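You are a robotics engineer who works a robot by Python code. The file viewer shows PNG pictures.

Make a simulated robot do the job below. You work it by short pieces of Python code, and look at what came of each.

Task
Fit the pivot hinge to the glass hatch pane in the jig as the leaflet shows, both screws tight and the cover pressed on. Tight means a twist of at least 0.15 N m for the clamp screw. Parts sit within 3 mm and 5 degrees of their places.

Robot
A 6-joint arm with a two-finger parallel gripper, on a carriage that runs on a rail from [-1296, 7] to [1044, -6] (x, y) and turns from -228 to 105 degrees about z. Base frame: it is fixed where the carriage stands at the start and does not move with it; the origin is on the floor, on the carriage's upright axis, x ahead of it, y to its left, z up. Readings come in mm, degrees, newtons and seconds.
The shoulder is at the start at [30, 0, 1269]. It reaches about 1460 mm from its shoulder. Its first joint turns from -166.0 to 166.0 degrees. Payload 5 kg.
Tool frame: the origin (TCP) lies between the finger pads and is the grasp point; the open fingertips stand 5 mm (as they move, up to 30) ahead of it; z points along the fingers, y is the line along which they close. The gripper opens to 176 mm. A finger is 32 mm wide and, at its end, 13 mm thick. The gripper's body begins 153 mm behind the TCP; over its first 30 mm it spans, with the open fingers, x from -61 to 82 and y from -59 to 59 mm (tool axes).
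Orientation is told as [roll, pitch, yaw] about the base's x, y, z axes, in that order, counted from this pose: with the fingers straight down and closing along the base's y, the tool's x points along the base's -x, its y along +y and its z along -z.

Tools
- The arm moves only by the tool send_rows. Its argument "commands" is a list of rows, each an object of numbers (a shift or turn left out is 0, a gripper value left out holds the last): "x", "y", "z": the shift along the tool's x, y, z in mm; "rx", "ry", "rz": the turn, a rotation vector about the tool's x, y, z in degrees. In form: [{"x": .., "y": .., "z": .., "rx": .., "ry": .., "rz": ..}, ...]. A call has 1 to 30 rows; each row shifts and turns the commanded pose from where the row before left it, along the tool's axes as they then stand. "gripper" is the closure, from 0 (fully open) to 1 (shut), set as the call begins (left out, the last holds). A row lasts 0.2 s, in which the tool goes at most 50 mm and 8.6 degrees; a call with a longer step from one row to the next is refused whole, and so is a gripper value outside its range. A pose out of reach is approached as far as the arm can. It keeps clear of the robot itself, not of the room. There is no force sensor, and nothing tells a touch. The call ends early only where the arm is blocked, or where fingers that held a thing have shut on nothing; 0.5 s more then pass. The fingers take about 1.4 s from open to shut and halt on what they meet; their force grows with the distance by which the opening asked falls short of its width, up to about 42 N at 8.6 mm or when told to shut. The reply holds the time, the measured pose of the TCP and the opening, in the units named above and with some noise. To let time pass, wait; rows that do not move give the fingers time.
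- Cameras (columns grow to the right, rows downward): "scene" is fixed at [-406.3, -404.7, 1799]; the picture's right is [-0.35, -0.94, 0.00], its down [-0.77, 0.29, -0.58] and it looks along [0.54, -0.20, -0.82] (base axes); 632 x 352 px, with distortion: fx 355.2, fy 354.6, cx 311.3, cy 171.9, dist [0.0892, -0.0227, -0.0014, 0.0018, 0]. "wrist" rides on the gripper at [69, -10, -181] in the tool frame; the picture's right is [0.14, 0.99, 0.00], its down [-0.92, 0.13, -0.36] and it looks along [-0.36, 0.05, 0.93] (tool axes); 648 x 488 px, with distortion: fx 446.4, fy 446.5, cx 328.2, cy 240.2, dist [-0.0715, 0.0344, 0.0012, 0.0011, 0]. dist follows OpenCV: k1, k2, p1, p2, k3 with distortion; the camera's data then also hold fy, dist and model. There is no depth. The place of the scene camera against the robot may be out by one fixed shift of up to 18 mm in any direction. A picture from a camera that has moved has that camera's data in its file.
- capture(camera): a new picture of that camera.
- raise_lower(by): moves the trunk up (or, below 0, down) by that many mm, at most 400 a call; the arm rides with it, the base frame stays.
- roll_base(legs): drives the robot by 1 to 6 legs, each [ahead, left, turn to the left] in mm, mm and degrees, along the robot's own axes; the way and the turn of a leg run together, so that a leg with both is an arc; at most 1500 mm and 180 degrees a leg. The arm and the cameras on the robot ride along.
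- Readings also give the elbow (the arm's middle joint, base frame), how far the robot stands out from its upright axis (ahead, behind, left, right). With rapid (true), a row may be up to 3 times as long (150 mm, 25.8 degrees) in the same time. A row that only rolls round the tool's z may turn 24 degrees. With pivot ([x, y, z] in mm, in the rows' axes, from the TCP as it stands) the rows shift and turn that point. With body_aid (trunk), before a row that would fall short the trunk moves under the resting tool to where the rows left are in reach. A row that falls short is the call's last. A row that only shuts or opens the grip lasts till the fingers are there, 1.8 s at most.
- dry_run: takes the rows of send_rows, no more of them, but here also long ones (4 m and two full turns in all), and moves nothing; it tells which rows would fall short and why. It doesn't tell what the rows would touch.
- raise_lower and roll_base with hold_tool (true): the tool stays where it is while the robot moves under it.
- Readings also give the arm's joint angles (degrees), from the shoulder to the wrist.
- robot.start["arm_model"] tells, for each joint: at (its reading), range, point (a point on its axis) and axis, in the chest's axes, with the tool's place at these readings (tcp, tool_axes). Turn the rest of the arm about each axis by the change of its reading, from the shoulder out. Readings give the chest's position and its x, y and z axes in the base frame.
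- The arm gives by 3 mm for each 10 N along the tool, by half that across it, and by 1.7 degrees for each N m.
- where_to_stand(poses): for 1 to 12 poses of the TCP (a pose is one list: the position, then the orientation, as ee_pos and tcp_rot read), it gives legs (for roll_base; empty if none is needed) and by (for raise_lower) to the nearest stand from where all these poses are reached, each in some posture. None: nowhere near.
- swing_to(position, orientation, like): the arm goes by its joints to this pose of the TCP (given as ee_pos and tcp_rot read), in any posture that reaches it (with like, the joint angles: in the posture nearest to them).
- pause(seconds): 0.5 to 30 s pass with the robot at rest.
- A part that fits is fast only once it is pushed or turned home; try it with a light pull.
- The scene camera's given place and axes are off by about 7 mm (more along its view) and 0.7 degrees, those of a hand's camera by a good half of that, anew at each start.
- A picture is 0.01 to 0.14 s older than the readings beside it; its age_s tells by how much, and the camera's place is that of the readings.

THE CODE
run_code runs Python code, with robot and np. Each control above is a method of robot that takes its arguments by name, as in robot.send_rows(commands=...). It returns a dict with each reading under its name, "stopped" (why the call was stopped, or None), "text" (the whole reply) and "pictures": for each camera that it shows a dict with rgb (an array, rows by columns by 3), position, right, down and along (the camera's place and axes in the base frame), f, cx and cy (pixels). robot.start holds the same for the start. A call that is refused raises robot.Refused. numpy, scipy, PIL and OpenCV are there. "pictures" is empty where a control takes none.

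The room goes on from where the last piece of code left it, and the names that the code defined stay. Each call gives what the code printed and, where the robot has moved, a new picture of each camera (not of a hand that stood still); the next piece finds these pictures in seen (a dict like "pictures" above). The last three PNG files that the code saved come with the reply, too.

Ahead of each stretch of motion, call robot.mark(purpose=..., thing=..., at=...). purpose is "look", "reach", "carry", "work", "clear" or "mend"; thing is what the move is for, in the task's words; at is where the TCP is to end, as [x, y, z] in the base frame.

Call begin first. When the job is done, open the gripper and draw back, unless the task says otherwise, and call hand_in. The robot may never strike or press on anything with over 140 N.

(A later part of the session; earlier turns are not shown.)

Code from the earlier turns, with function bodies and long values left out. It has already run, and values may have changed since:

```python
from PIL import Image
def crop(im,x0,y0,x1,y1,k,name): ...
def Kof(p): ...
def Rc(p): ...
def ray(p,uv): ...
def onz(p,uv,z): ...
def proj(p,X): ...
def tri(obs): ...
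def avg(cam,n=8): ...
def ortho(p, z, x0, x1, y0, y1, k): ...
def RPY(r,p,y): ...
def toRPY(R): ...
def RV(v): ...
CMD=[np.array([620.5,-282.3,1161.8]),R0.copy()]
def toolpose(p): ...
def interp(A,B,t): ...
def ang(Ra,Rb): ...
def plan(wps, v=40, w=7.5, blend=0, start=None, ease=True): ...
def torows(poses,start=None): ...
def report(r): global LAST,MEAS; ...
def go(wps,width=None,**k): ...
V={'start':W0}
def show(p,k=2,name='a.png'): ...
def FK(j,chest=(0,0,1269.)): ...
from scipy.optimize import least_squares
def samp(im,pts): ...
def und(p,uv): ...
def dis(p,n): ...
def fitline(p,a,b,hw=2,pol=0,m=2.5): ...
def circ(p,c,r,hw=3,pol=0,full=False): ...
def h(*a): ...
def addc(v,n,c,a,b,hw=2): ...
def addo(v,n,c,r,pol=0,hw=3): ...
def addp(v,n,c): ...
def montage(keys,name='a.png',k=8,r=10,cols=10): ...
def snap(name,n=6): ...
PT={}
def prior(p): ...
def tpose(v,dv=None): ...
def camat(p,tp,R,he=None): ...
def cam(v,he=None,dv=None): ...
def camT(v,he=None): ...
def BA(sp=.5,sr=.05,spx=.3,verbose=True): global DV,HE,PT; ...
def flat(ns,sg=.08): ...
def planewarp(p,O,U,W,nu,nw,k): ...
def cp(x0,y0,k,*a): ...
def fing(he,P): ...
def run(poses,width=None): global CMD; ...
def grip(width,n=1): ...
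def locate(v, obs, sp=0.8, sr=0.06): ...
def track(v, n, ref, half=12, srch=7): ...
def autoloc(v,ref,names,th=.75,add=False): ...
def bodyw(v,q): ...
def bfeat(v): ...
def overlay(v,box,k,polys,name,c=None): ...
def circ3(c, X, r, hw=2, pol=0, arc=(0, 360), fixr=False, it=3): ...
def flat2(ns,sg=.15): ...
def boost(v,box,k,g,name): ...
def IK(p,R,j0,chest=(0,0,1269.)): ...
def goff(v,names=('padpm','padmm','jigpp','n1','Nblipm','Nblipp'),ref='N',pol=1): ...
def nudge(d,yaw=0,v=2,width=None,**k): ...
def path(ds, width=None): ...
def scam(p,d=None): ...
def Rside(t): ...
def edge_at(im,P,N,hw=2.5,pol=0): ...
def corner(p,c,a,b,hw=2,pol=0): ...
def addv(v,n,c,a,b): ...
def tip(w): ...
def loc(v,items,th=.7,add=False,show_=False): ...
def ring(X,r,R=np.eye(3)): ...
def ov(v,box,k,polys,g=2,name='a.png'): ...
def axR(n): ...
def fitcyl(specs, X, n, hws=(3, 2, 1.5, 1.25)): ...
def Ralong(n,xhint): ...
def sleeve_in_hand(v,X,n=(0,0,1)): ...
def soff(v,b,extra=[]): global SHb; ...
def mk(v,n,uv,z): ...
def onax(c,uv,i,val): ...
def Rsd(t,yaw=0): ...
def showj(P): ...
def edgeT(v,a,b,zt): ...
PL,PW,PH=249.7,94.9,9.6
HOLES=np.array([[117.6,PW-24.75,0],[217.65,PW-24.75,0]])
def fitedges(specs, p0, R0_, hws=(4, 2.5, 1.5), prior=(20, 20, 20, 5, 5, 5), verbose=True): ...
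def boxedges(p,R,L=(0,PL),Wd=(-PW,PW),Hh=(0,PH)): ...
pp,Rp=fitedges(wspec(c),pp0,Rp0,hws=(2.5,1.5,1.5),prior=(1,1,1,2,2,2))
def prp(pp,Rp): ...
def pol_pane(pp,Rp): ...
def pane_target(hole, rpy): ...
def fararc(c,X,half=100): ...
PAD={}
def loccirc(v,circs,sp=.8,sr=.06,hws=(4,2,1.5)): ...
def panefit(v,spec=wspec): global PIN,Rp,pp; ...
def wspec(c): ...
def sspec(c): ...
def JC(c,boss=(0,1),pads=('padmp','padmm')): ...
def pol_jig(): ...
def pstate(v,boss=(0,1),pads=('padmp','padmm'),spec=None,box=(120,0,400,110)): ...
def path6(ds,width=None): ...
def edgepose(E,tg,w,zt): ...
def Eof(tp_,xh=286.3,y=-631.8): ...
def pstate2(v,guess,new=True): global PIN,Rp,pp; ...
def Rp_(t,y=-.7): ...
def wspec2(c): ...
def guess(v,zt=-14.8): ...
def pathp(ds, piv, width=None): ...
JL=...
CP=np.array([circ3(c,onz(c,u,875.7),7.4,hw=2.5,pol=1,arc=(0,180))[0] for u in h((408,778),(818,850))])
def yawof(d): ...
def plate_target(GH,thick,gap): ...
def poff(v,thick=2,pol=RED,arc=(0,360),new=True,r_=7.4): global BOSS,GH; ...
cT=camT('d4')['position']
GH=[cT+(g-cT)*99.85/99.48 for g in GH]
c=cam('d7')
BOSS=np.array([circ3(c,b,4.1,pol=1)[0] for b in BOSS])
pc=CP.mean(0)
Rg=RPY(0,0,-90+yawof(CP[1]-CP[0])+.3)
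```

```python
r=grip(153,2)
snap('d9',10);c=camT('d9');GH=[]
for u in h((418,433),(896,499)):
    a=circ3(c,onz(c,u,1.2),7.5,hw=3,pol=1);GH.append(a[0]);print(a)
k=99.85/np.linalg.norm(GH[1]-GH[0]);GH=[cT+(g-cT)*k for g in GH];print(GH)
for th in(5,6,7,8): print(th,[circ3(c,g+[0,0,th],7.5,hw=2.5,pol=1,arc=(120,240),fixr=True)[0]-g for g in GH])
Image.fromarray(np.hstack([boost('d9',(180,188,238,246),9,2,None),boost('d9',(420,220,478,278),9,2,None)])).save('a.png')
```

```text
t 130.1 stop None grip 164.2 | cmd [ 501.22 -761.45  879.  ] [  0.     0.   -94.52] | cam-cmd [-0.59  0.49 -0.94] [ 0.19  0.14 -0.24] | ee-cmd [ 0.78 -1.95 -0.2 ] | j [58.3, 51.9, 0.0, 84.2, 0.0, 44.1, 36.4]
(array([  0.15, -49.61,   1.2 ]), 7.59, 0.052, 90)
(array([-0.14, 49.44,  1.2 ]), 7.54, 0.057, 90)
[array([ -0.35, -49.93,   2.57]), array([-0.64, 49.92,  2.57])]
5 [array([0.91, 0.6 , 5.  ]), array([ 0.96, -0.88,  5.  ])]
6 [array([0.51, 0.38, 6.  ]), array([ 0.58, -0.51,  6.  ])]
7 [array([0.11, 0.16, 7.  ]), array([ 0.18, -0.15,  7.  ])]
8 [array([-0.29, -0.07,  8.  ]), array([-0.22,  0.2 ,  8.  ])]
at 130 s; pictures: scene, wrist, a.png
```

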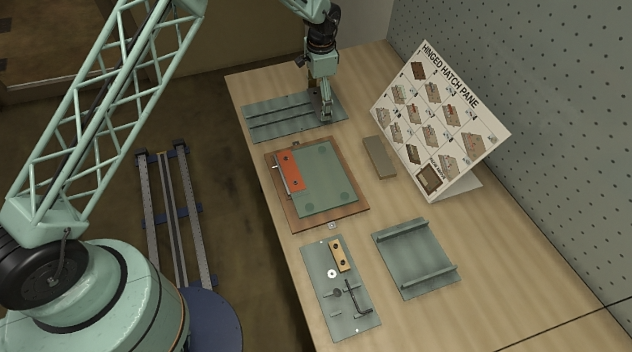

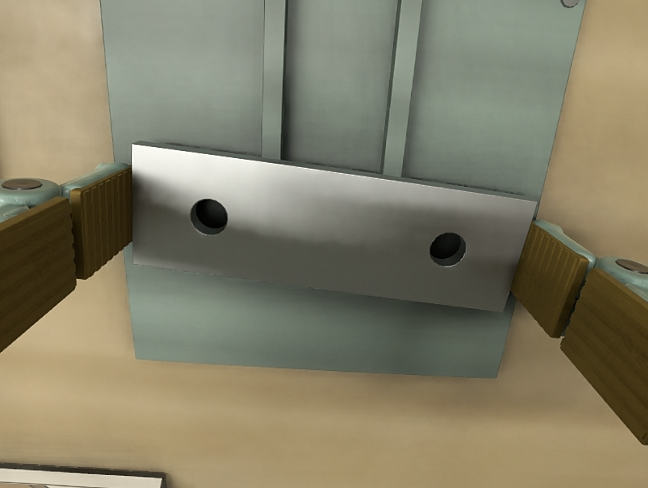

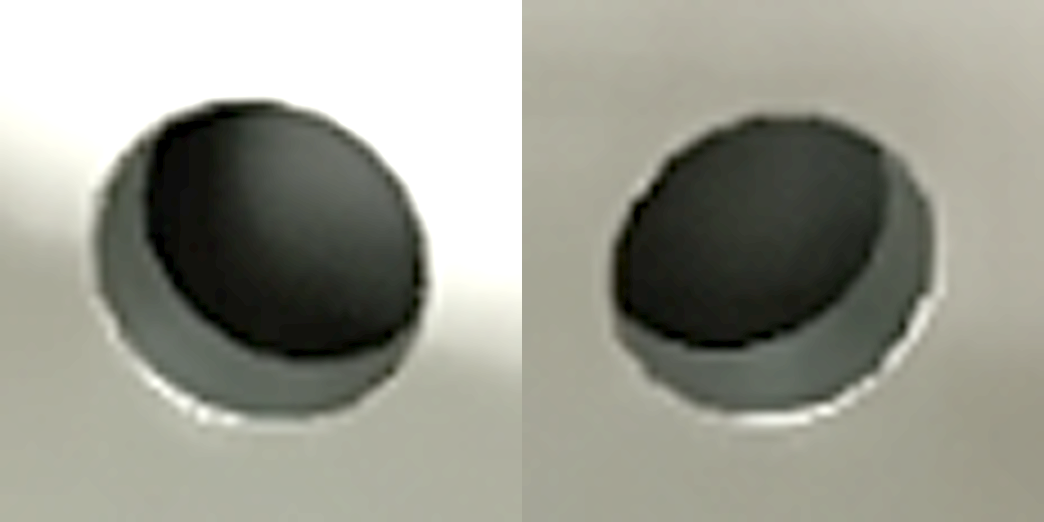

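```python
t,Rg=plate_target(GH,7.6,2.3);t=t-[1.8,1.2,-.5];print(t,toRPY(Rg))
robot.mark(purpose='carry',thing='clamp plate',at=[236,-563,896])
P=plan([((501,-761,940),CMD[1]),((t[0],t[1],940),Rg),(t+[0,0,5],Rg)],v=30,blend=25)+[[t+[0,0,z],Rg] for z in(3,1.8,1,.4,0,0)]
r=run(P)
poff('e1',thick=7.5,pol=0,r_=7.6,arc=(0,359))
```

```text
[ 234.03 -564.26  903.07] [  0.     0.   -90.49]
t 134.6 stop None grip 164.2 | cmd [ 234.03 -564.26  903.07] [  0.     0.   -90.49] | cam-cmd [ 1.26  1.29 -0.99] [ 0.27 -0.01 -0.3 ] | ee-cmd [ 2.17  1.36 -0.57] | j [70.0, 34.4, 0.0, 126.4, 0.2, 19.5, 20.5]
['n1', 'tabR', 'n5', 'n6', 'jigpp'] e1 tcp [ 235.28 -563.48  902.04] vs cmd [ 1.25  0.77 -1.03] res [0.41 0.19 0.35 0.25 0.2 ]
in hand (array([ -0.43, -49.94,   2.57]), 7.6, 0.107, 87) boss-hole [ 0.59  0.15 -1.83] seen boss [-0.03 -0.    0.  ] (0.105, 73)
in hand (array([-0.73, 49.88,  2.57]), 7.6, 0.105, 76) boss-hole [ 0.56  0.78 -1.91] seen boss [0.03 0.07 0.  ] (0.102, 68)
need [ 0.58  0.5  -1.87] yaw 0.40 spacing 99.83 99.85
at 135 s; pictures: scene, wrist, a.png
```

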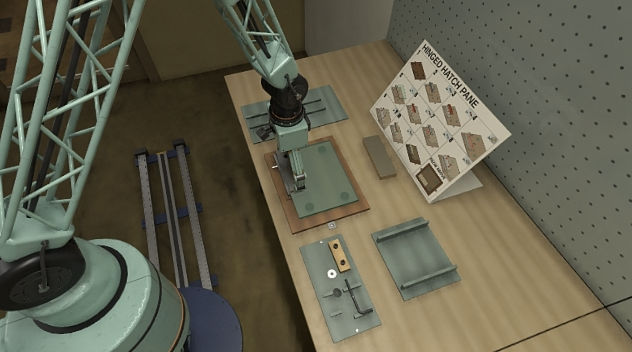

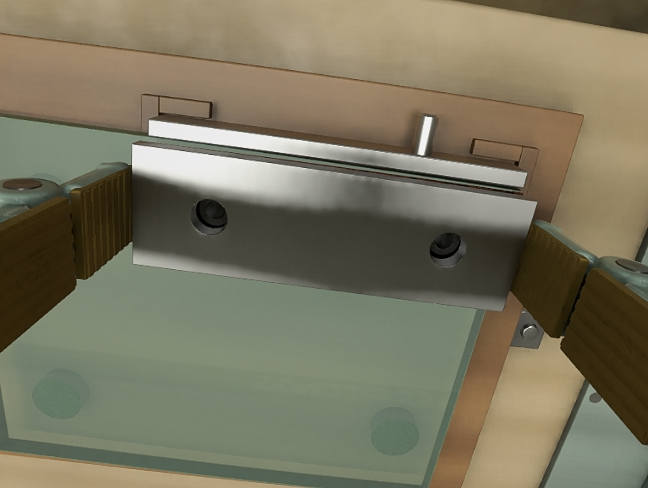

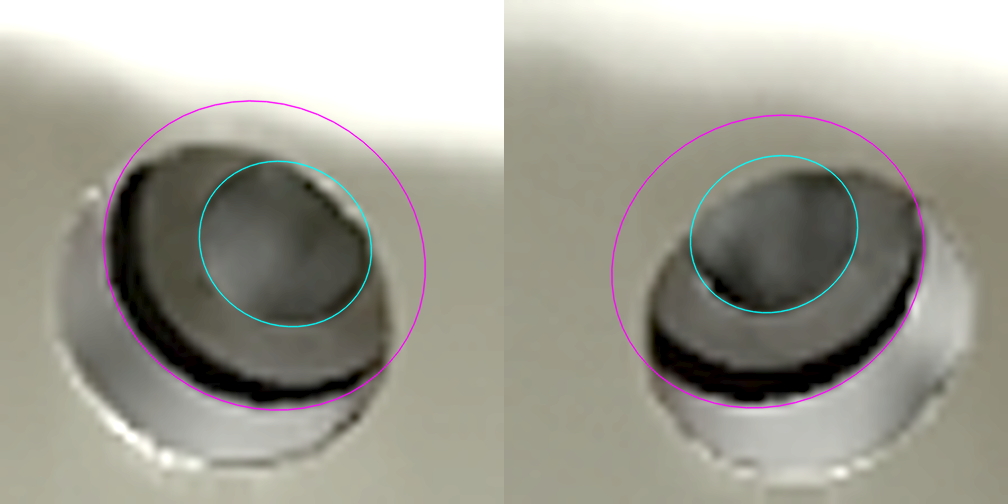

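```python
import inspect
robot.mark(purpose="carry",thing="clamp plate",at=[235.5,-563,895.6])
d=np.array([.5,.45,-1.0,.35])
path([tuple(d*k) for k in (.3,.6,.85,1)])
poff('e2',thick=7.5,pol=0,r_=7.6,arc=(0,359))
show(V['e2'],name='b.png')
```

```text
t 135.8 stop None grip 164.2 | cmd [ 234.53 -563.81  902.07] [  0.     0.   -90.14] | cam-cmd [ 1.16 -0.84 -2.26] [ 0.32  0.09 -0.22] | ee-cmd [-0.13 -0.59 -1.67] | j [70.0, 34.6, 0.0, 126.4, 0.1, 19.4, 20.1]
['n1', 'tabR', 'n5', 'n6', 'jigpp'] e2 tcp [ 235.34 -563.54  900.84] vs cmd [ 0.81  0.26 -1.23] res [0.59 0.21 0.17 0.53 0.17]
in hand (array([ -0.47, -49.89,   2.57]), 7.6, 0.104, 85) boss-hole [ 0.5   0.66 -0.71] seen boss [ 0.08 -0.01  0.  ] (0.065, 70)
in hand (array([-0.75, 49.83,  2.57]), 7.6, 0.109, 75) boss-hole [ 0.56  0.43 -0.63] seen boss [0.04 0.02 0.  ] (0.056, 87)
need [ 0.59  0.55 -0.67] yaw -0.11 spacing 99.72 99.75
at 136 s; pictures: scene, wrist, a.png, b.png
```

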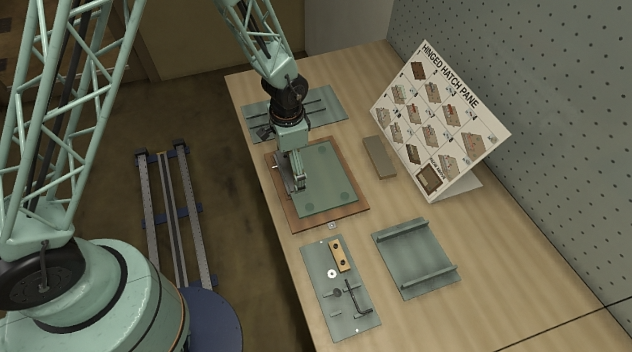

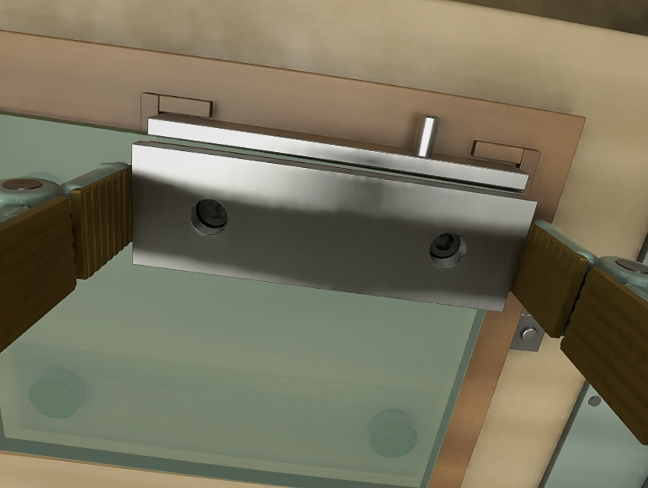

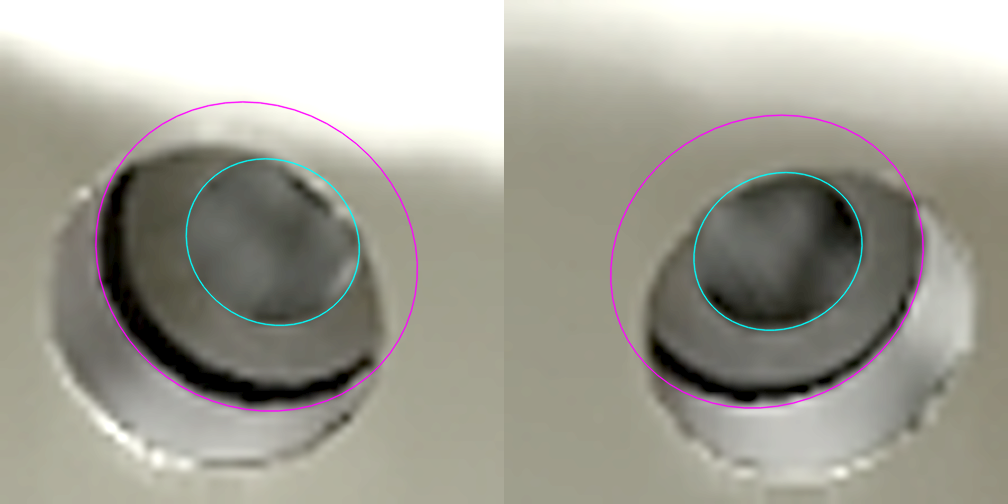

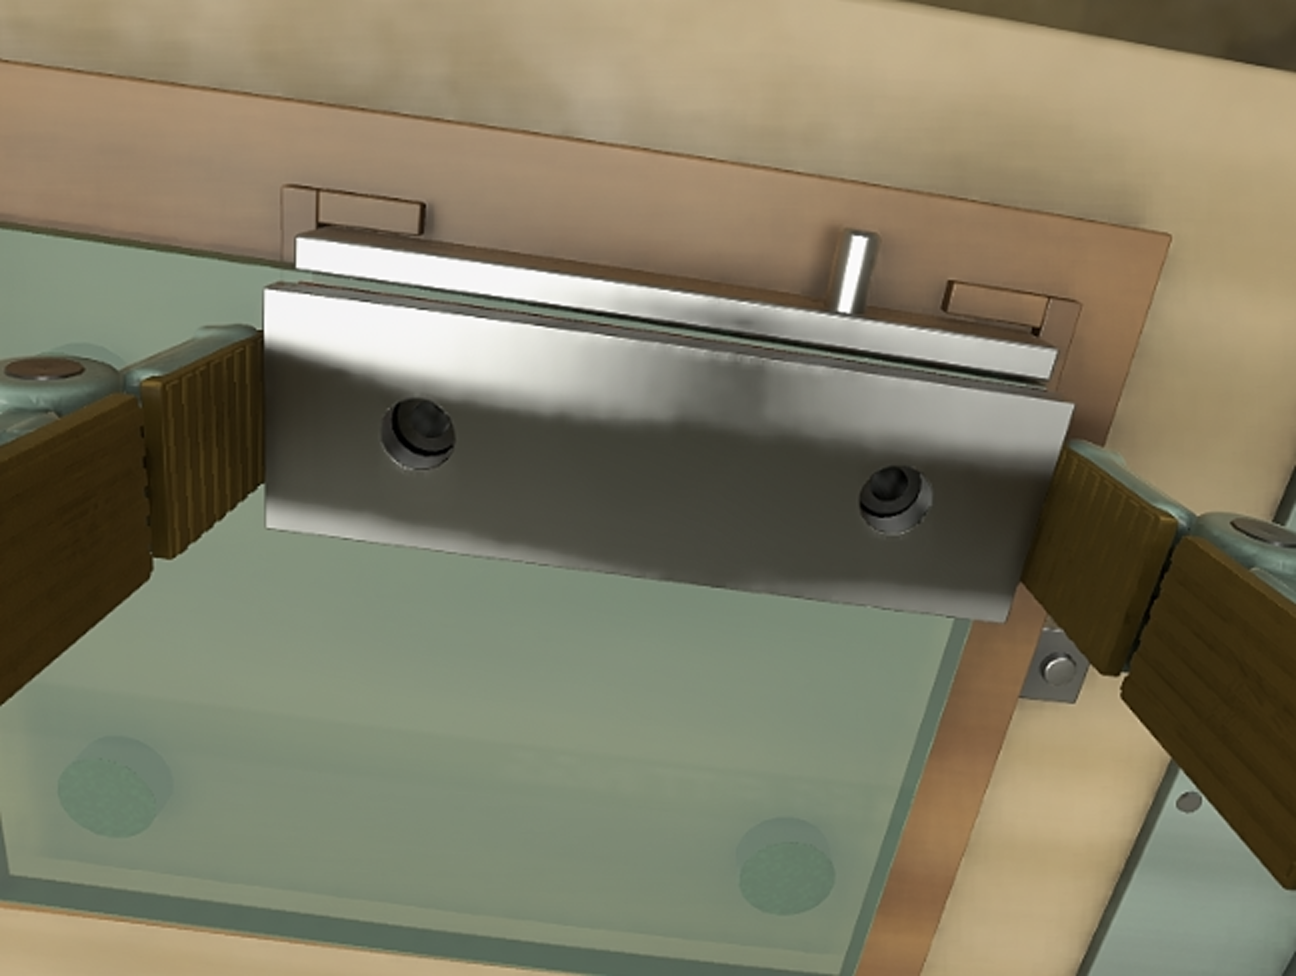

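```python
d=np.array([.5,.45,-0.1,-.05])
path([tuple(d*k) for k in (.3,.6,.85,1)])
poff('e3',thick=7.5,pol=0,r_=7.6,arc=(0,359))
```

```text
t 136.6 stop None grip 164.2 | cmd [ 235.03 -563.36  901.97] [  0.     0.   -90.19] | cam-cmd [-0.12 -0.66 -0.55] [ 0.23 -0.01 -0.15] | ee-cmd [-0.23  0.96  0.03] | j [69.9, 34.4, 0.0, 126.5, 0.1, 19.3, 20.2]
['n1', 'tabR', 'n5', 'n6', 'jigpp'] e3 tcp [ 235.63 -562.47  901.97] vs cmd [0.6  0.89 0.01] res [0.38 0.03 0.2  0.31 0.22]
in hand (array([ -0.53, -49.94,   2.57]), 7.6, 0.111, 88) boss-hole [ 0.24 -0.33 -1.77] seen boss [-0.03  0.04  0.  ] (0.122, 85)
in hand (array([-0.76, 49.87,  2.57]), 7.6, 0.057, 83) boss-hole [ 0.21 -0.64 -1.83] seen boss [ 0.06 -0.02  0.  ] (0.061, 81)
need [ 0.24 -0.47 -1.8 ] yaw -0.21 spacing 99.81 99.88
at 137 s; pictures: scene, wrist, a.png
```

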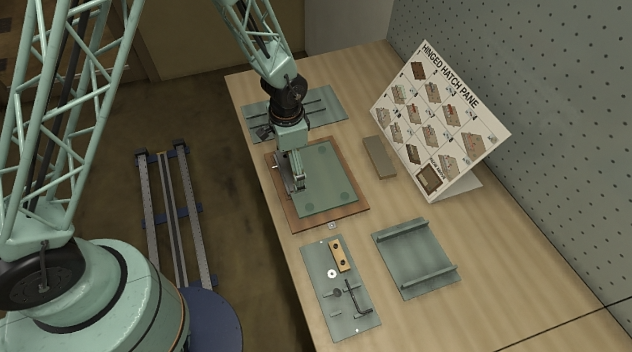

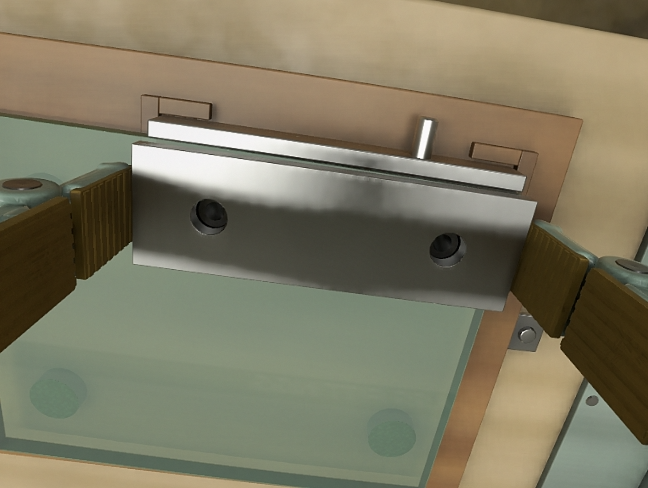

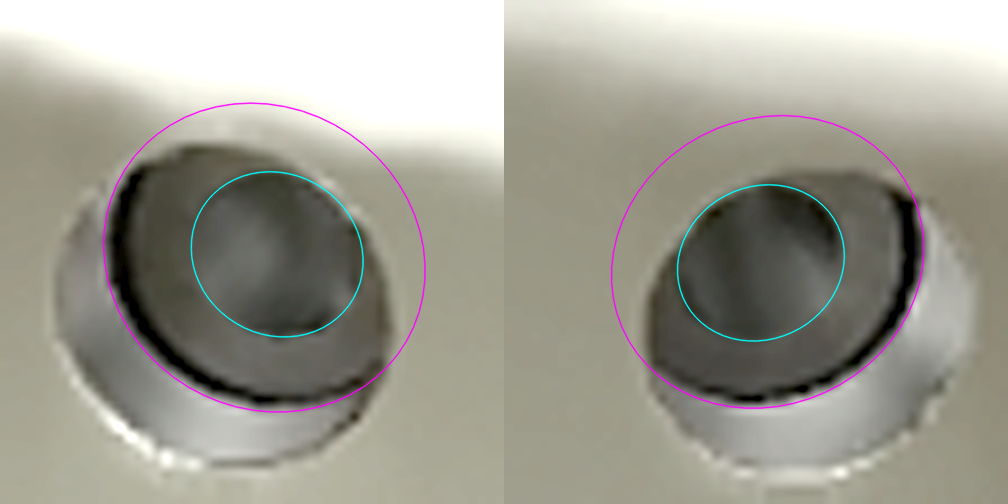

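```python
path([(.1,-.05,-.5,-.05),(.2,-.1,-1.2,-.1),(.2,-.1,-2.1,-.1),(.2,-.1,-3.1,-.1),(.2,-.1,-4.1,-.1),(.2,-.1,-4.9,-.1),(.2,-.1,-5.3,-.1)])
poff('e4',thick=7.5,pol=0,r_=7.6,arc=(0,359))
show(V['e4'],name='b.png')
```

```text
t 138.1 stop None grip 164.2 | cmd [ 235.23 -563.46  896.67] [  0.     0.   -90.29] | cam-cmd [ 1.02  1.43 -0.86] [ 0.23  0.07 -0.05] | ee-cmd [ 0.37  0.36 -1.27] | j [69.9, 35.0, 0.0, 126.5, 0.0, 18.8, 20.4]
['n1', 'tabR', 'n5', 'n6', 'jigpp'] e4 tcp [ 236.23 -563.34  896.49] vs cmd [ 1.    0.11 -0.18] res [0.42 0.22 0.16 0.33 0.15]
in hand (array([ -0.51, -49.92,   2.57]), 7.6, 0.108, 88) boss-hole [-0.37  0.49  3.65] seen boss [-0.05  0.01  0.  ] (0.054, 84)
in hand (array([-0.67, 49.72,  2.57]), 7.6, 0.062, 87) boss-hole [-0.22  0.2   3.71] seen boss [0.02 0.   0.  ] (0.053, 88)
need [-0.31  0.35  3.68] yaw -0.17 spacing 99.63 99.85
at 138 s; pictures: scene, wrist, a.png, b.png
```

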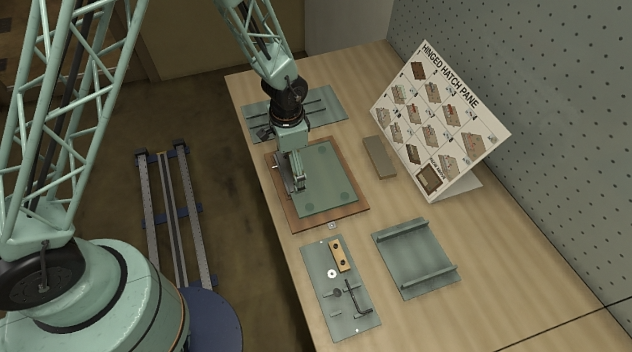

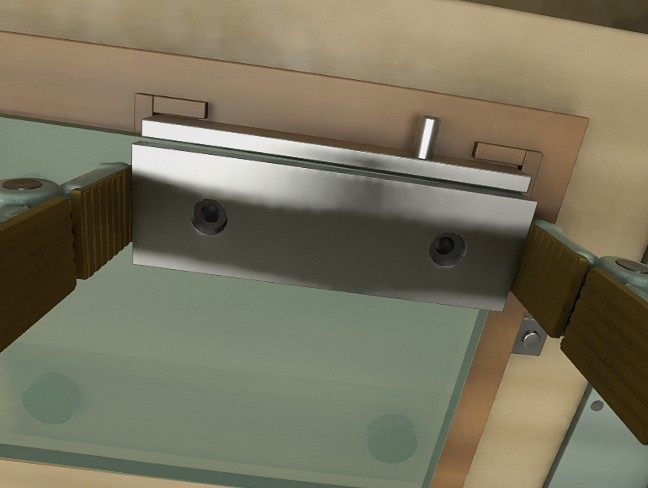

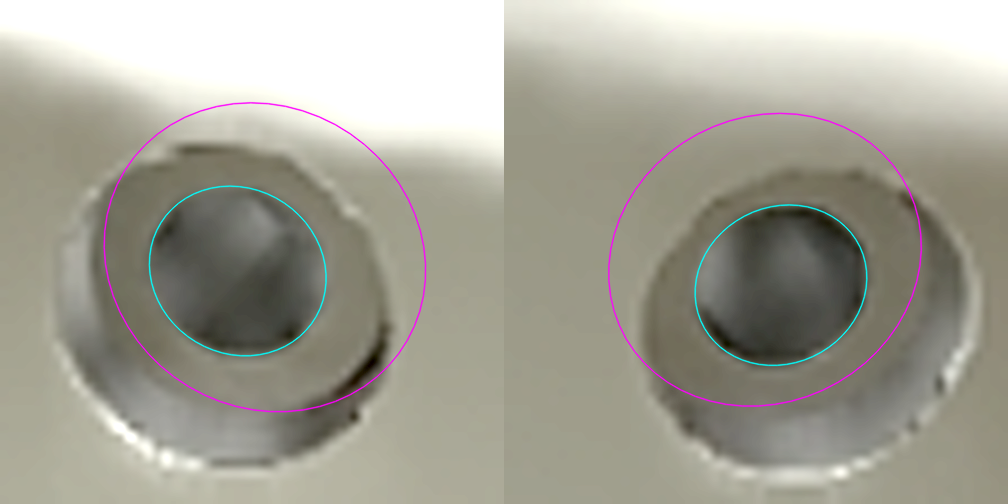

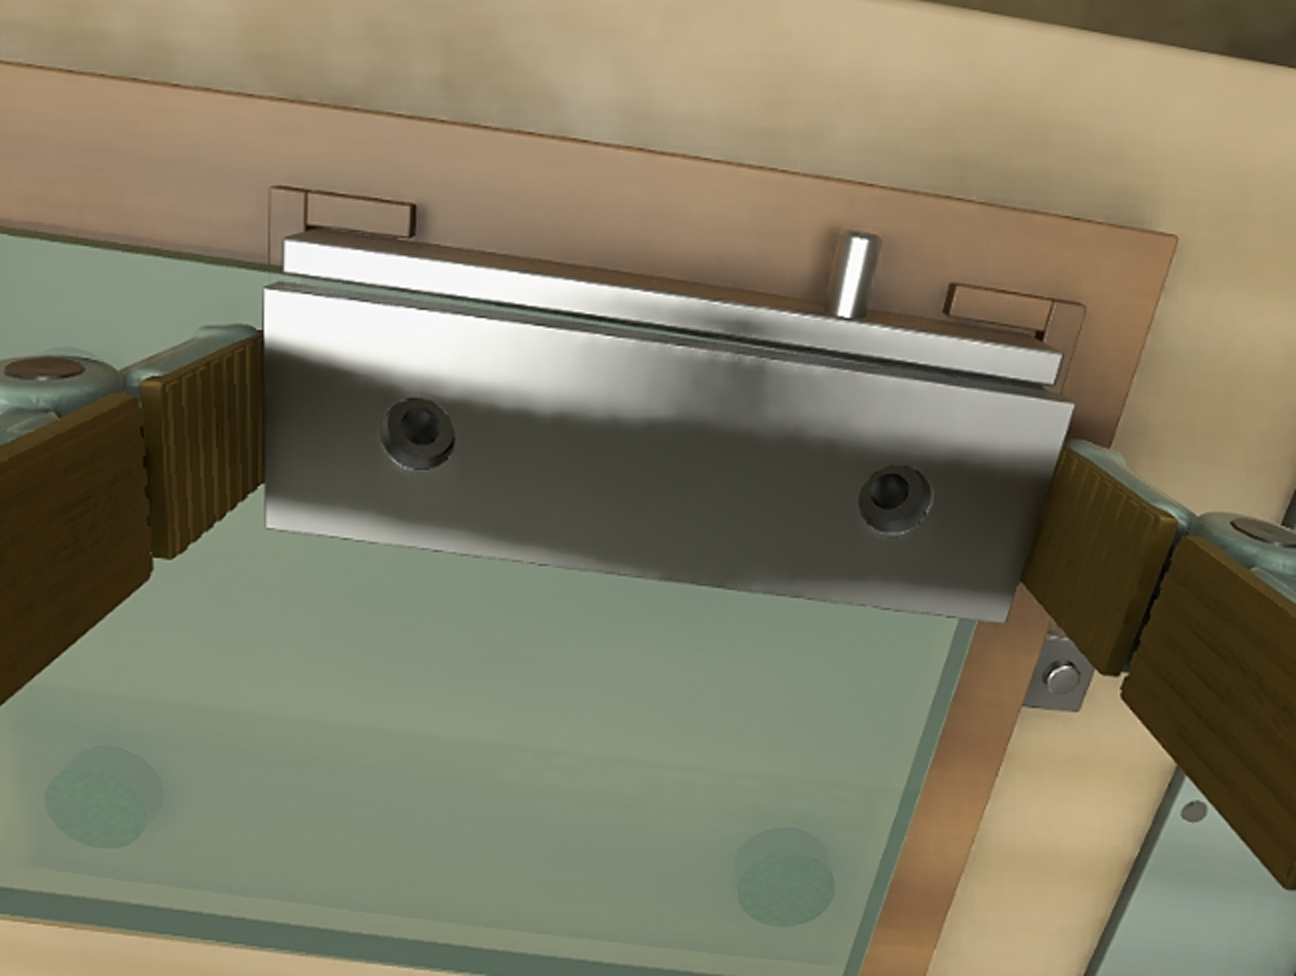

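```python
g=globals()
print([k for k in g if not k.startswith('_') and not callable(g[k]) and not inspect.ismodule(g[k])])
print([k for k in g if not k.startswith('_') and inspect.isfunction(g[k])])
print(list(V)); print({k:np.round(v,1).tolist() for k,v in PT.items()})
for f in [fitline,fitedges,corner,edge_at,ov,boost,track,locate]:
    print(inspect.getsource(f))
```

```text
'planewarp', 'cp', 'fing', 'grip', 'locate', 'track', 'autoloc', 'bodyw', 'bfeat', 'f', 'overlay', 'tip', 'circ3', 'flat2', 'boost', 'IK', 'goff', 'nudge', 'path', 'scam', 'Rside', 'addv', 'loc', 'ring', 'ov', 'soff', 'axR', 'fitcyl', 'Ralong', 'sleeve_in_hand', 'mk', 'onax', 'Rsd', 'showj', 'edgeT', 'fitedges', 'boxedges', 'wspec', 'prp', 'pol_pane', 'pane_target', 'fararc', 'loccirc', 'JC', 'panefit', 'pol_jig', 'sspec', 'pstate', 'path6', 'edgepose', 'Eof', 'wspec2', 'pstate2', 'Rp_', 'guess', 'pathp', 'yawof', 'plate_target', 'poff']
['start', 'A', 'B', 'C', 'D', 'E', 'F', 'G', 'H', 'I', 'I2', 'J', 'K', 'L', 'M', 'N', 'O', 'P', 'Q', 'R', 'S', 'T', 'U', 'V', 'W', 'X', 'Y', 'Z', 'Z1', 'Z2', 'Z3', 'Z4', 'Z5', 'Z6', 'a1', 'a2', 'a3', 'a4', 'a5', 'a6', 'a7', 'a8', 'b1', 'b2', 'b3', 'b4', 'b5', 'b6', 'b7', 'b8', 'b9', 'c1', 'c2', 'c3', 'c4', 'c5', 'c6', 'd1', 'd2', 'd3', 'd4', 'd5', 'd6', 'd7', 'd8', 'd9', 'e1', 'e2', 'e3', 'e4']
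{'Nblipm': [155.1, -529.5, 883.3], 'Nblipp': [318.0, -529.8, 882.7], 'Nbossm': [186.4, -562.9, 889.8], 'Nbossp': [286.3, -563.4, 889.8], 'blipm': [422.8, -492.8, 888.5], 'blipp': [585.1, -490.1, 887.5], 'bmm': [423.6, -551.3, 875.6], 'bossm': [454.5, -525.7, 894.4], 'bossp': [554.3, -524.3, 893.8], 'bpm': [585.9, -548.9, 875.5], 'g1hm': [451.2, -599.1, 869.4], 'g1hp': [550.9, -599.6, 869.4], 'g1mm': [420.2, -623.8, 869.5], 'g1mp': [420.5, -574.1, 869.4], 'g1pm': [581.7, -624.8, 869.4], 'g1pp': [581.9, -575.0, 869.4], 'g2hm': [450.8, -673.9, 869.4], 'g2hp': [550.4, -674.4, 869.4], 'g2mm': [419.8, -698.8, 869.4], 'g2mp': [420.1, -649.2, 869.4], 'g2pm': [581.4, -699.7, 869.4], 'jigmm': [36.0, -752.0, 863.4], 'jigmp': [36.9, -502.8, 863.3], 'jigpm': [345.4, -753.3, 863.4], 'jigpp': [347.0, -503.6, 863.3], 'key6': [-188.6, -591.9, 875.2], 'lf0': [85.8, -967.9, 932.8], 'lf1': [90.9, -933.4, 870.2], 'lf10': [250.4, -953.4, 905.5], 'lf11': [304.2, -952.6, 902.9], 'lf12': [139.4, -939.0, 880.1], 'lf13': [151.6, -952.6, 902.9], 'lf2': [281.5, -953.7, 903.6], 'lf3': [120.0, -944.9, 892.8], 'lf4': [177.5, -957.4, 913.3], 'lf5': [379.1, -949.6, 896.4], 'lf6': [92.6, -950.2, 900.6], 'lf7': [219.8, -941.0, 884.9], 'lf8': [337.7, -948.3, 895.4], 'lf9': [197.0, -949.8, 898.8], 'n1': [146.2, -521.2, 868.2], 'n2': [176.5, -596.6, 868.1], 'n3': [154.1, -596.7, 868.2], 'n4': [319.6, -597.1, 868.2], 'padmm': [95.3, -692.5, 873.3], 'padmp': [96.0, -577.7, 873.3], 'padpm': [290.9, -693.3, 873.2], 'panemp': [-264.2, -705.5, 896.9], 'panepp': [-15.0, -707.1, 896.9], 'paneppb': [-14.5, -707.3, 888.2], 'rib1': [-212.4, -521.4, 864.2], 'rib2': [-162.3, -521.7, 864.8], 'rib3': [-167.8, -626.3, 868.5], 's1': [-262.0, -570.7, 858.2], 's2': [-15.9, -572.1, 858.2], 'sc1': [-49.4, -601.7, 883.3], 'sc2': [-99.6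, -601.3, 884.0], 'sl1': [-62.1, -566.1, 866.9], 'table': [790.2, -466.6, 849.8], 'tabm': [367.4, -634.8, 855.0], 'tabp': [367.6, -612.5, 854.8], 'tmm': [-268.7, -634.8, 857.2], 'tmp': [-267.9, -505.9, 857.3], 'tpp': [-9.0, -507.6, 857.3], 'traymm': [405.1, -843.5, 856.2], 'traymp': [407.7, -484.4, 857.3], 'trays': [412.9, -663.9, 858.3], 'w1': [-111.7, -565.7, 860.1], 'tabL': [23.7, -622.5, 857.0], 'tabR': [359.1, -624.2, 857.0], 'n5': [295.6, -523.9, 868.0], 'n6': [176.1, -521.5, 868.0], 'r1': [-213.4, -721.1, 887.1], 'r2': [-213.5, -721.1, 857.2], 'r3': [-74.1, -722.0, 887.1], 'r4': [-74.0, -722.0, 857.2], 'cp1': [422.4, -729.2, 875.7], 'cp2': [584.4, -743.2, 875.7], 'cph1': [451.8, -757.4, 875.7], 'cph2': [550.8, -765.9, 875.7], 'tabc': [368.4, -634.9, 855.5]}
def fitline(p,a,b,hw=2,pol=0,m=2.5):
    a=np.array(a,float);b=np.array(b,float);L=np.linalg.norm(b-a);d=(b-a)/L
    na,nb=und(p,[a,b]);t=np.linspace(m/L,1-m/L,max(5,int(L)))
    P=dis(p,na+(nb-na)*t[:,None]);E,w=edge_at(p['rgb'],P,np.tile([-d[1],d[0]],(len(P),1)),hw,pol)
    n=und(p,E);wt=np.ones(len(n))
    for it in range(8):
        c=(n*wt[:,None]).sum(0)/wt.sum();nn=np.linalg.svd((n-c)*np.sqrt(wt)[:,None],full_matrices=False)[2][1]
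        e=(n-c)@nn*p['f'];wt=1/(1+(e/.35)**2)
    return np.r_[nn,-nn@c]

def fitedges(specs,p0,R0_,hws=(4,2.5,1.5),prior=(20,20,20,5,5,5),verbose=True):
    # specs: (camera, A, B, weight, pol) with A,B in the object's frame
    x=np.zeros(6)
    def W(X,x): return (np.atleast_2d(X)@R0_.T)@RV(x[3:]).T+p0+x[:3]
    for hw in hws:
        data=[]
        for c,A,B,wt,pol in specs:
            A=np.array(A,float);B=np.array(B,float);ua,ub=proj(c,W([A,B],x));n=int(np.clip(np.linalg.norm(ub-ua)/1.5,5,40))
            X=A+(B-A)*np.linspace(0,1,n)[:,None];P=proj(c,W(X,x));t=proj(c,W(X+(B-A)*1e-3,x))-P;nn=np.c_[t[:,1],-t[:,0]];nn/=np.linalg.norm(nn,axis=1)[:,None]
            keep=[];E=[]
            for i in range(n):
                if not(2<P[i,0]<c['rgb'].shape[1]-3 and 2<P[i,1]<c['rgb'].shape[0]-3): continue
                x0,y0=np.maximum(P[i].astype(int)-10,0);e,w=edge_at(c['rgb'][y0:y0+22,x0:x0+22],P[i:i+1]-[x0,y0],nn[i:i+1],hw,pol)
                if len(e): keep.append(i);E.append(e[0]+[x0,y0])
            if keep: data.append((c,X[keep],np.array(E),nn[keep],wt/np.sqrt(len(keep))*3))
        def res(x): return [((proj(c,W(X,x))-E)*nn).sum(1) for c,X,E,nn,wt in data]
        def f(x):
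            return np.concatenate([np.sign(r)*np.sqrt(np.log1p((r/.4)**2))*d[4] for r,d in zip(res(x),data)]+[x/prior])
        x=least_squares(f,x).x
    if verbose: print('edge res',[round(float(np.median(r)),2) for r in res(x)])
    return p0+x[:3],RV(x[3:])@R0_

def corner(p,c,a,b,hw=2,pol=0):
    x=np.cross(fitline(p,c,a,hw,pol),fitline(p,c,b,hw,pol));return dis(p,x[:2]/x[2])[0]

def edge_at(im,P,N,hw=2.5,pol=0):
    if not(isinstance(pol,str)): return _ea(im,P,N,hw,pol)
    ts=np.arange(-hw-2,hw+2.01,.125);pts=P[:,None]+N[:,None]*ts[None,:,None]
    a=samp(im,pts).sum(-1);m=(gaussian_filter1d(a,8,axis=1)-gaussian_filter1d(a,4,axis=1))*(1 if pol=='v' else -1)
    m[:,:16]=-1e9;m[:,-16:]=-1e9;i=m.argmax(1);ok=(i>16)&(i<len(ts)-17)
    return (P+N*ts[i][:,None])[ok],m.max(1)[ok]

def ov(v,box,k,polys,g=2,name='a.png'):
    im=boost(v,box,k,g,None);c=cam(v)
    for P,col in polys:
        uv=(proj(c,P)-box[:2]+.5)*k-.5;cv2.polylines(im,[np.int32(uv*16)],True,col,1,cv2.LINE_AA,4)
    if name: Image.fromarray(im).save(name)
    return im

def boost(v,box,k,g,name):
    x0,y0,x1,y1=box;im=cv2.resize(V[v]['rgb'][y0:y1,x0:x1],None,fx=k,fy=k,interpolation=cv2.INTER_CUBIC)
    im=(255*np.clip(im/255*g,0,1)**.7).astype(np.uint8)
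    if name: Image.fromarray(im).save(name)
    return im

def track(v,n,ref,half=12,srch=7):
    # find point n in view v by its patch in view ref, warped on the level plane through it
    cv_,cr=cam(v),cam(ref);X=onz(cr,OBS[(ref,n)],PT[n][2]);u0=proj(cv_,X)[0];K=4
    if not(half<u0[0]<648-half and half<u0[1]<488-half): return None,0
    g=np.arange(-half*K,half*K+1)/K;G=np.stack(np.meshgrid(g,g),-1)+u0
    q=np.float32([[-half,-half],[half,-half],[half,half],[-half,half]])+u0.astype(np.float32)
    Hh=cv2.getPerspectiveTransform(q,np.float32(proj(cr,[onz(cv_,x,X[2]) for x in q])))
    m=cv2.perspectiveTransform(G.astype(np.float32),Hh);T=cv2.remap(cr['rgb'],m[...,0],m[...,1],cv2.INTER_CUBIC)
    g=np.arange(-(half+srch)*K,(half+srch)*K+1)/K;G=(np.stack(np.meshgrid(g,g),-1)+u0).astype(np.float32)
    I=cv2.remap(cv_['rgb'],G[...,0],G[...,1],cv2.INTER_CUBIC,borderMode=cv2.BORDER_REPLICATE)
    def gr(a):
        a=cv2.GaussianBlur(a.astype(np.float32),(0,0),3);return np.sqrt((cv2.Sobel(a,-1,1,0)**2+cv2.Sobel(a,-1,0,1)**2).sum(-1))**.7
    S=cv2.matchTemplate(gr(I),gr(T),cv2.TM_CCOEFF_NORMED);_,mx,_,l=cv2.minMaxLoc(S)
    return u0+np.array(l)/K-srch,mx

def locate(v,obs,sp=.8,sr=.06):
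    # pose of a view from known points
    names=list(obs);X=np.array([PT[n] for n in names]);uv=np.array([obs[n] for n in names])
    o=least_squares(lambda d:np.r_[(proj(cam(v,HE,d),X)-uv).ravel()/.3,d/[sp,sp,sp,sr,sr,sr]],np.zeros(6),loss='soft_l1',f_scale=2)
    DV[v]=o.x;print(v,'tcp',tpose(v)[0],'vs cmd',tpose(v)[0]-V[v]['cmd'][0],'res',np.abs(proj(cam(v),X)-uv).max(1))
at 138 s; pictures: none, as the robot has not moved
```

```python
print([k for k in g if not k.startswith('_') and not callable(g[k]) and not inspect.ismodule(g[k]) and k[0].isupper()])
boost('e4',(0,80,648,488),2,1.6,'a.png')
```

```text
['S0', 'W0', 'S1', 'ZT', 'P', 'H', 'R0', 'Rt', 'CMD', 'CAM_t', 'CAM_R', 'LAST', 'LOG', 'V', 'MEAS', 'AM', 'Rl', 'R', 'OBS', 'RED', 'HE', 'DV', 'PT', 'EXTRA', 'X', 'A', 'S2', 'O', 'U', 'W', 'S', 'FT', 'Rn', 'RF', 'RH', 'BW', 'N', 'L', 'ZB', 'MB', 'Rg', 'GH', 'BOSS', 'JI', 'SD', 'SC', 'SH', 'JL', 'X0', 'A_', 'SL2', 'SN2', 'WA2', 'WN2', 'Rs', 'G2', 'HZ', 'TL', 'SHn', 'MK', 'S3', 'PRE', 'SS', 'PL', 'PW', 'PH', 'HOLES', 'Xm', 'Rp0', 'Rp', 'PIN', 'GRN', 'PAD', 'Ri', 'OFF', 'YAWP', 'G2L', 'CP']
at 138 s; pictures: a.png
```

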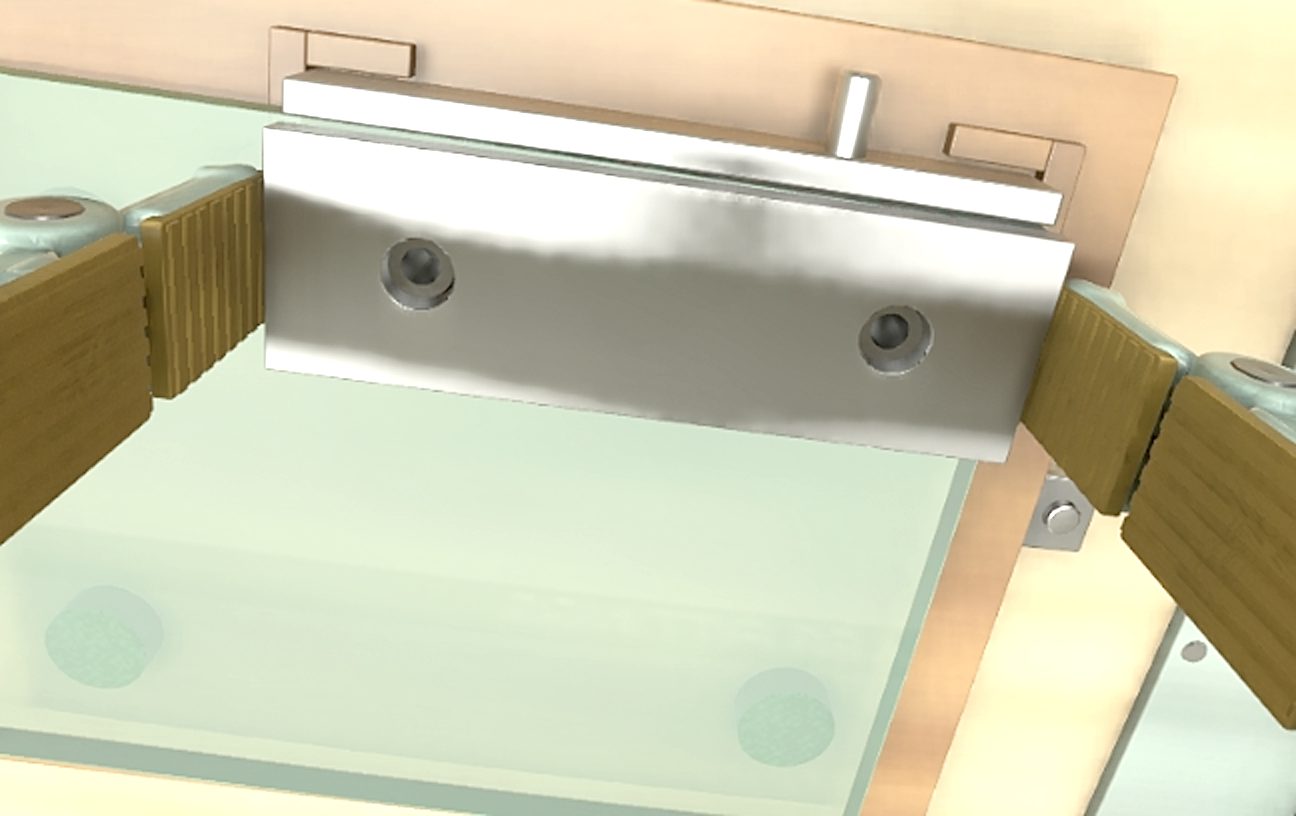

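```python
print(PL,PW,PH,HOLES,pp,toRPY(Rp) if False else yawof(Rp[:,0]),PAD)
def hb(*pts): return np.array([((x+.5)/2-.5,(y+.5)/2-.5+80) for x,y in pts])
def edge3(v,a,b,z,pol=0,hw=2):
    c=cam(v);a=np.array(a,float);b=np.array(b,float);L=np.linalg.norm(b-a);d=(b-a)/L
    na,nb=und(c,[a,b]);t=np.linspace(0,1,max(5,int(L/2)))
    P=dis(c,na+(nb-na)*t[:,None]);E,w=edge_at(c['rgb'],P,np.tile([-d[1],d[0]],(len(P),1)),hw,pol)
    Q=np.array([onz(c,e,z)[:2] for e in E]);wt=np.ones(len(Q))
    for it in range(8):
        m=(Q*wt[:,None]).sum(0)/wt.sum();vv=np.linalg.svd((Q-m)*np.sqrt(wt)[:,None],full_matrices=False)[2];e=(Q-m)@vv[1];wt=1/(1+(e/.2)**2)
    s=(Q-m)@vv[0];return m+vv[0]*s.min(),m+vv[0]*s.max(),round(float(np.median(abs(e))),2)
print('+y top',edge3('e4',*hb((10,77),(260,110)),883.3,hw=1.2))
print('+x top',edge3('e4',*hb((957,470),(845,810)),883.3))
print('+x bot',edge3('e4',*hb((957,470),(845,810)),873.5))
print('+x top',edge3('e4',*hb((975,470),(864,810)),883.3))
print('-y bot',edge3('e4',*hb((10,728),(720,808)),873.5))
print('-y top',edge3('e4',*hb((10,754),(500,810)),883.3))
```

```text
249.7 94.9 9.6 [[117.6   70.15   0.  ]
 [217.65  70.15   0.  ]] [  66.22 -634.16  872.86] 0.8154003411285552 {'padmp': array([  95.98, -577.93,  873.5 ]), 'padmm': array([  95.87, -692.39,  873.5 ]), 'padpm': array([ 291.08, -693.63,  873.5 ])}
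+y top (array([  98.22, -535.39]), array([ 149.86, -536.34]), 0.03)
+x top (array([ 311.84, -598.94]), array([ 309.79, -711.86]), 0.04)
+x bot (array([ 316.43, -604.14]), array([ 314.26, -723.1 ]), 0.04)
+x top (array([ 316.67, -598.48]), array([ 314.61, -711.  ]), 0.06)
-y bot (array([  67.36, -725.57]), array([ 201.39, -728.14]), 0.06)
-y top (array([  73.93, -724.65]), array([ 212.52, -727.01]), 0.08)
at 138 s; pictures: none, as the robot has not moved
```

```python
def panepos(v):
    c=cam(v);global PC
    def W(x,y,z): return np.r_[PC[:2],z]+RV([0,0,PC[2]])@[x,y,0]
    out=[]
    for nm,A,B in [('+y',W(-92,PW,883.3),W(-45,PW,883.3)),('+x',W(PL/2,25,883.3),W(PL/2,-75,883.3)),('+xb',W(PL/2,25,873.5),W(PL/2,-85,873.5)),('-y',W(-110,-PW,883.3),W(15,-PW,883.3)),('-yb',W(-110,-PW,873.5),W(15,-PW,873.5))]:
        a,b=proj(c,[A,B]);e=edge3(v,a,b,A[2],hw=3 if nm!='+y' else 2);out.append((nm,e))
    def res(x):
        r=[]
        for nm,e in out:
            for q in e[:2]:
                l=RV([0,0,-x[2]])@np.r_[q-x[:2],0];r.append(l[0]-PL/2 if nm[1]=='x' else abs(l[1])-PW)
        return r
    o=least_squares(res,PC);PC=o.x;print('pane',PC,'res',np.round(o.fun,2))
PC=np.array([191.15,-632.2,-1.05]);panepos('e4')
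robot.mark(purpose="work",thing="clamp plate",at=[237.2,-563.2,895.8])
d=np.array([2.0,.2,-0.3,.9])
path([tuple(d*k) for k in (.2,.45,.7,.9,1)])
snap('e5',12);loc('e5',JL,th=.65);panepos('e5');panepos('e5')
print([circ3(cam('e5'),b+[.5,0,0],4.1,fixr=True,hw=2.5) for b in BOSS])
```

```text
pane [ 190.95 -632.72   -0.98] res [ 0.83  0.76  0.34 -0.46 -0.01  0.13  1.4  -0.23  0.05  0.38]
t 139.2 stop None grip 164.2 | cmd [ 237.23 -563.26  896.37] [  0.     0.   -89.39] | cam-cmd [-0.46  0.24 -0.04] [ 0.12  0.18 -0.58] | ee-cmd [ 0.27 -0.14  1.23] | j [69.7, 35.0, 0.0, 126.5, -0.3, 18.7, 20.4]
['n1', 'tabR', 'n5', 'n6', 'jigpp'] e5 tcp [ 237.41 -562.82  896.36] vs cmd [ 0.18  0.44 -0.01] res [0.53 0.05 0.37 0.35 0.26]
pane [ 191.   -632.76   -0.94] res [ 0.88  0.83  0.22 -0.16  0.05 -0.11  1.08 -0.19  0.27  0.55]
pane [ 190.98 -632.72   -0.86] res [ 0.81  0.8   0.25 -0.14 -0.21  0.11  0.98 -0.14  0.16  0.61]
[(array([ 186.93, -562.86,  890.1 ]), 4.1, 0.051, 90), (array([ 286.8 , -563.81,  890.1 ]), 4.1, 0.054, 89)]
at 139 s; pictures: scene, wrist
```

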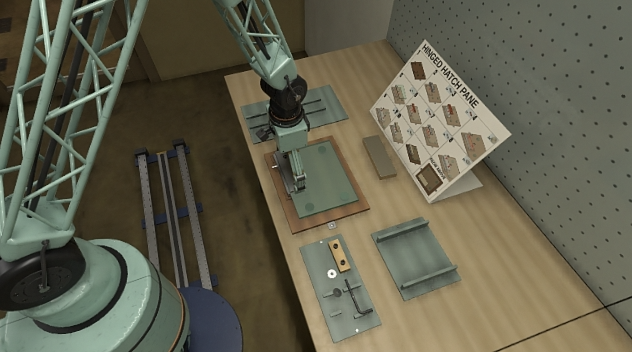

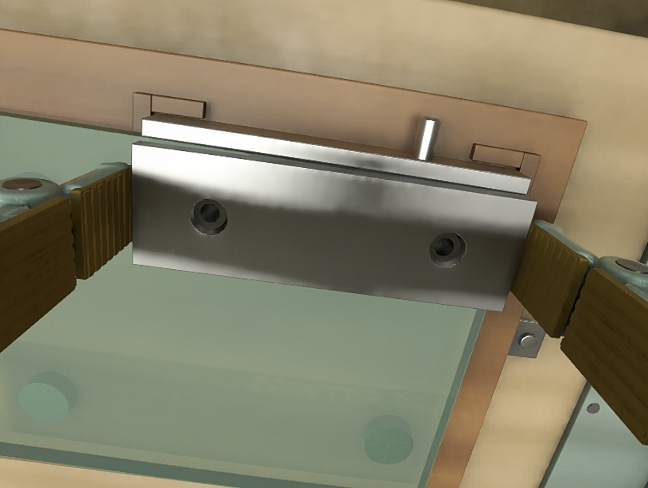

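```python
def panepos(v,x0=None,sh=False):
    c=cam(v);global PC
    if x0 is not None: PC=np.array(x0,float)
    def W(x,y,z): return np.r_[PC[:2],z]+RV([0,0,PC[2]])@[x,y,0]
    for hw in (2.5,1.5):
        out=[]
        for nm,A,B,pol in [('+y',W(-92,PW,883.3),W(-45,PW,883.3),1),('+x',W(PL/2,25,883.3),W(PL/2,-75,883.3),-1),('+xb',W(PL/2,25,873.5),W(PL/2,-85,873.5),1),('-y',W(-110,-PW,883.3),W(15,-PW,883.3),1),('-yb',W(-110,-PW,873.5),W(15,-PW,873.5),-1)]:
            a,b=proj(c,[A,B]);e=edge3(v,a,b,A[2],hw=hw,pol=pol);out.append((nm,e))
        def res(x):
            r=[]
            for nm,e in out:
                for q in e[:2]:
                    l=RV([0,0,-x[2]])@np.r_[q-x[:2],0];r.append(l[0]-PL/2 if nm[1]=='x' else abs(l[1])-PW)
            return r
        o=least_squares(res,PC);PC=o.x
    print('pane',PC,'res',np.round(o.fun,2),'holes',[np.round(W(h_[0]-PL/2,h_[1],0)[:2],2) for h_ in HOLES])
panepos('e4',[191.15,-632.2,-1.05]);panepos('e5',[191.15,-632.2,-1.05])
boost('e5',(0,80,648,488),2,1.3,'a.png');
```

```text
Traceback (most recent call last):
  File "code106", line 17, in <module>
    panepos('e4',[191.15,-632.2,-1.05]);panepos('e5',[191.15,-632.2,-1.05])
    ~~~~~~~^^^^^^^^^^^^^^^^^^^^^^^^^^^^
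  File "code106", line 8, in panepos
    a,b=proj(c,[A,B]);e=edge3(v,a,b,A[2],hw=hw,pol=pol);out.append((nm,e))
                        ~~~~~^^^^^^^^^^^^^^^^^^^^^^^^^^
  File "code104", line 9, in edge3
    m=(Q*wt[:,None]).sum(0)/wt.sum();vv=np.linalg.svd((Q-m)*np.sqrt(wt)[:,None],full_matrices=False)[2];e=(Q-m)@vv[1];wt=1/(1+(e/.2)**2)
                                                                                                                ~~^^^
IndexError: index 1 is out of bounds for axis 0 with size 0
at 139 s; pictures: none, as the robot has not moved
```

```python
def panepos(v,x0=None,sh=False):
    c=cam(v);global PC
    if x0 is not None: PC=np.array(x0,float)
    def W(x,y,z): return np.r_[PC[:2],z]+RV([0,0,PC[2]])@[x,y,0]
    for hw in (2,1.2):
        out=[]
        for nm,A,B,pol in [('+y',W(-92,PW,883.3),W(-45,PW,883.3),1),('+x',W(PL/2,25,883.3),W(PL/2,-75,883.3),0),('+xb',W(PL/2,25,873.5),W(PL/2,-85,873.5),0),('-y',W(-105,-PW,883.3),W(15,-PW,883.3),0),('-yb',W(-105,-PW,873.5),W(15,-PW,873.5),0)]:
            a,b=proj(c,[A,B])
            try: e=edge3(v,a,b,A[2],hw=hw,pol=pol);out.append((nm,e))
            except Exception: print('no',nm)
        def res(x):
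            r=[]
            for nm,e in out:
                for q in e[:2]:
                    l=RV([0,0,-x[2]])@np.r_[q-x[:2],0];r.append(l[0]-PL/2 if nm[1]=='x' else abs(l[1])-PW)
            return r
        o=least_squares(res,PC,loss='soft_l1',f_scale=.2);PC=o.x
    print('pane',PC,'res',np.round(o.fun,2),'holes',[np.round(W(h_[0]-PL/2,h_[1],0)[:2],2) for h_ in HOLES])
panepos('e4',[191.15,-632.2,-1.05]);panepos('e5',[191.15,-632.2,-1.05])
boost('e5',(0,80,648,488),2,1.3,'a.png');
```

```text
no +y
pane [ 191.07 -633.03   -1.28] res [ 0.11 -0.23  0.31 -0.13 -0.8   0.05  0.3  -0.02] holes [array([ 185.38, -562.74]), array([ 285.41, -564.97])]
no +y
pane [ 191.03 -633.2    -0.97] res [ 0.14 -0.   -0.   -0.12  0.5  -0.62 -0.1   0.1 ] holes [array([ 184.97, -562.94]), array([ 285.01, -564.64])]
at 139 s; pictures: a.png
```

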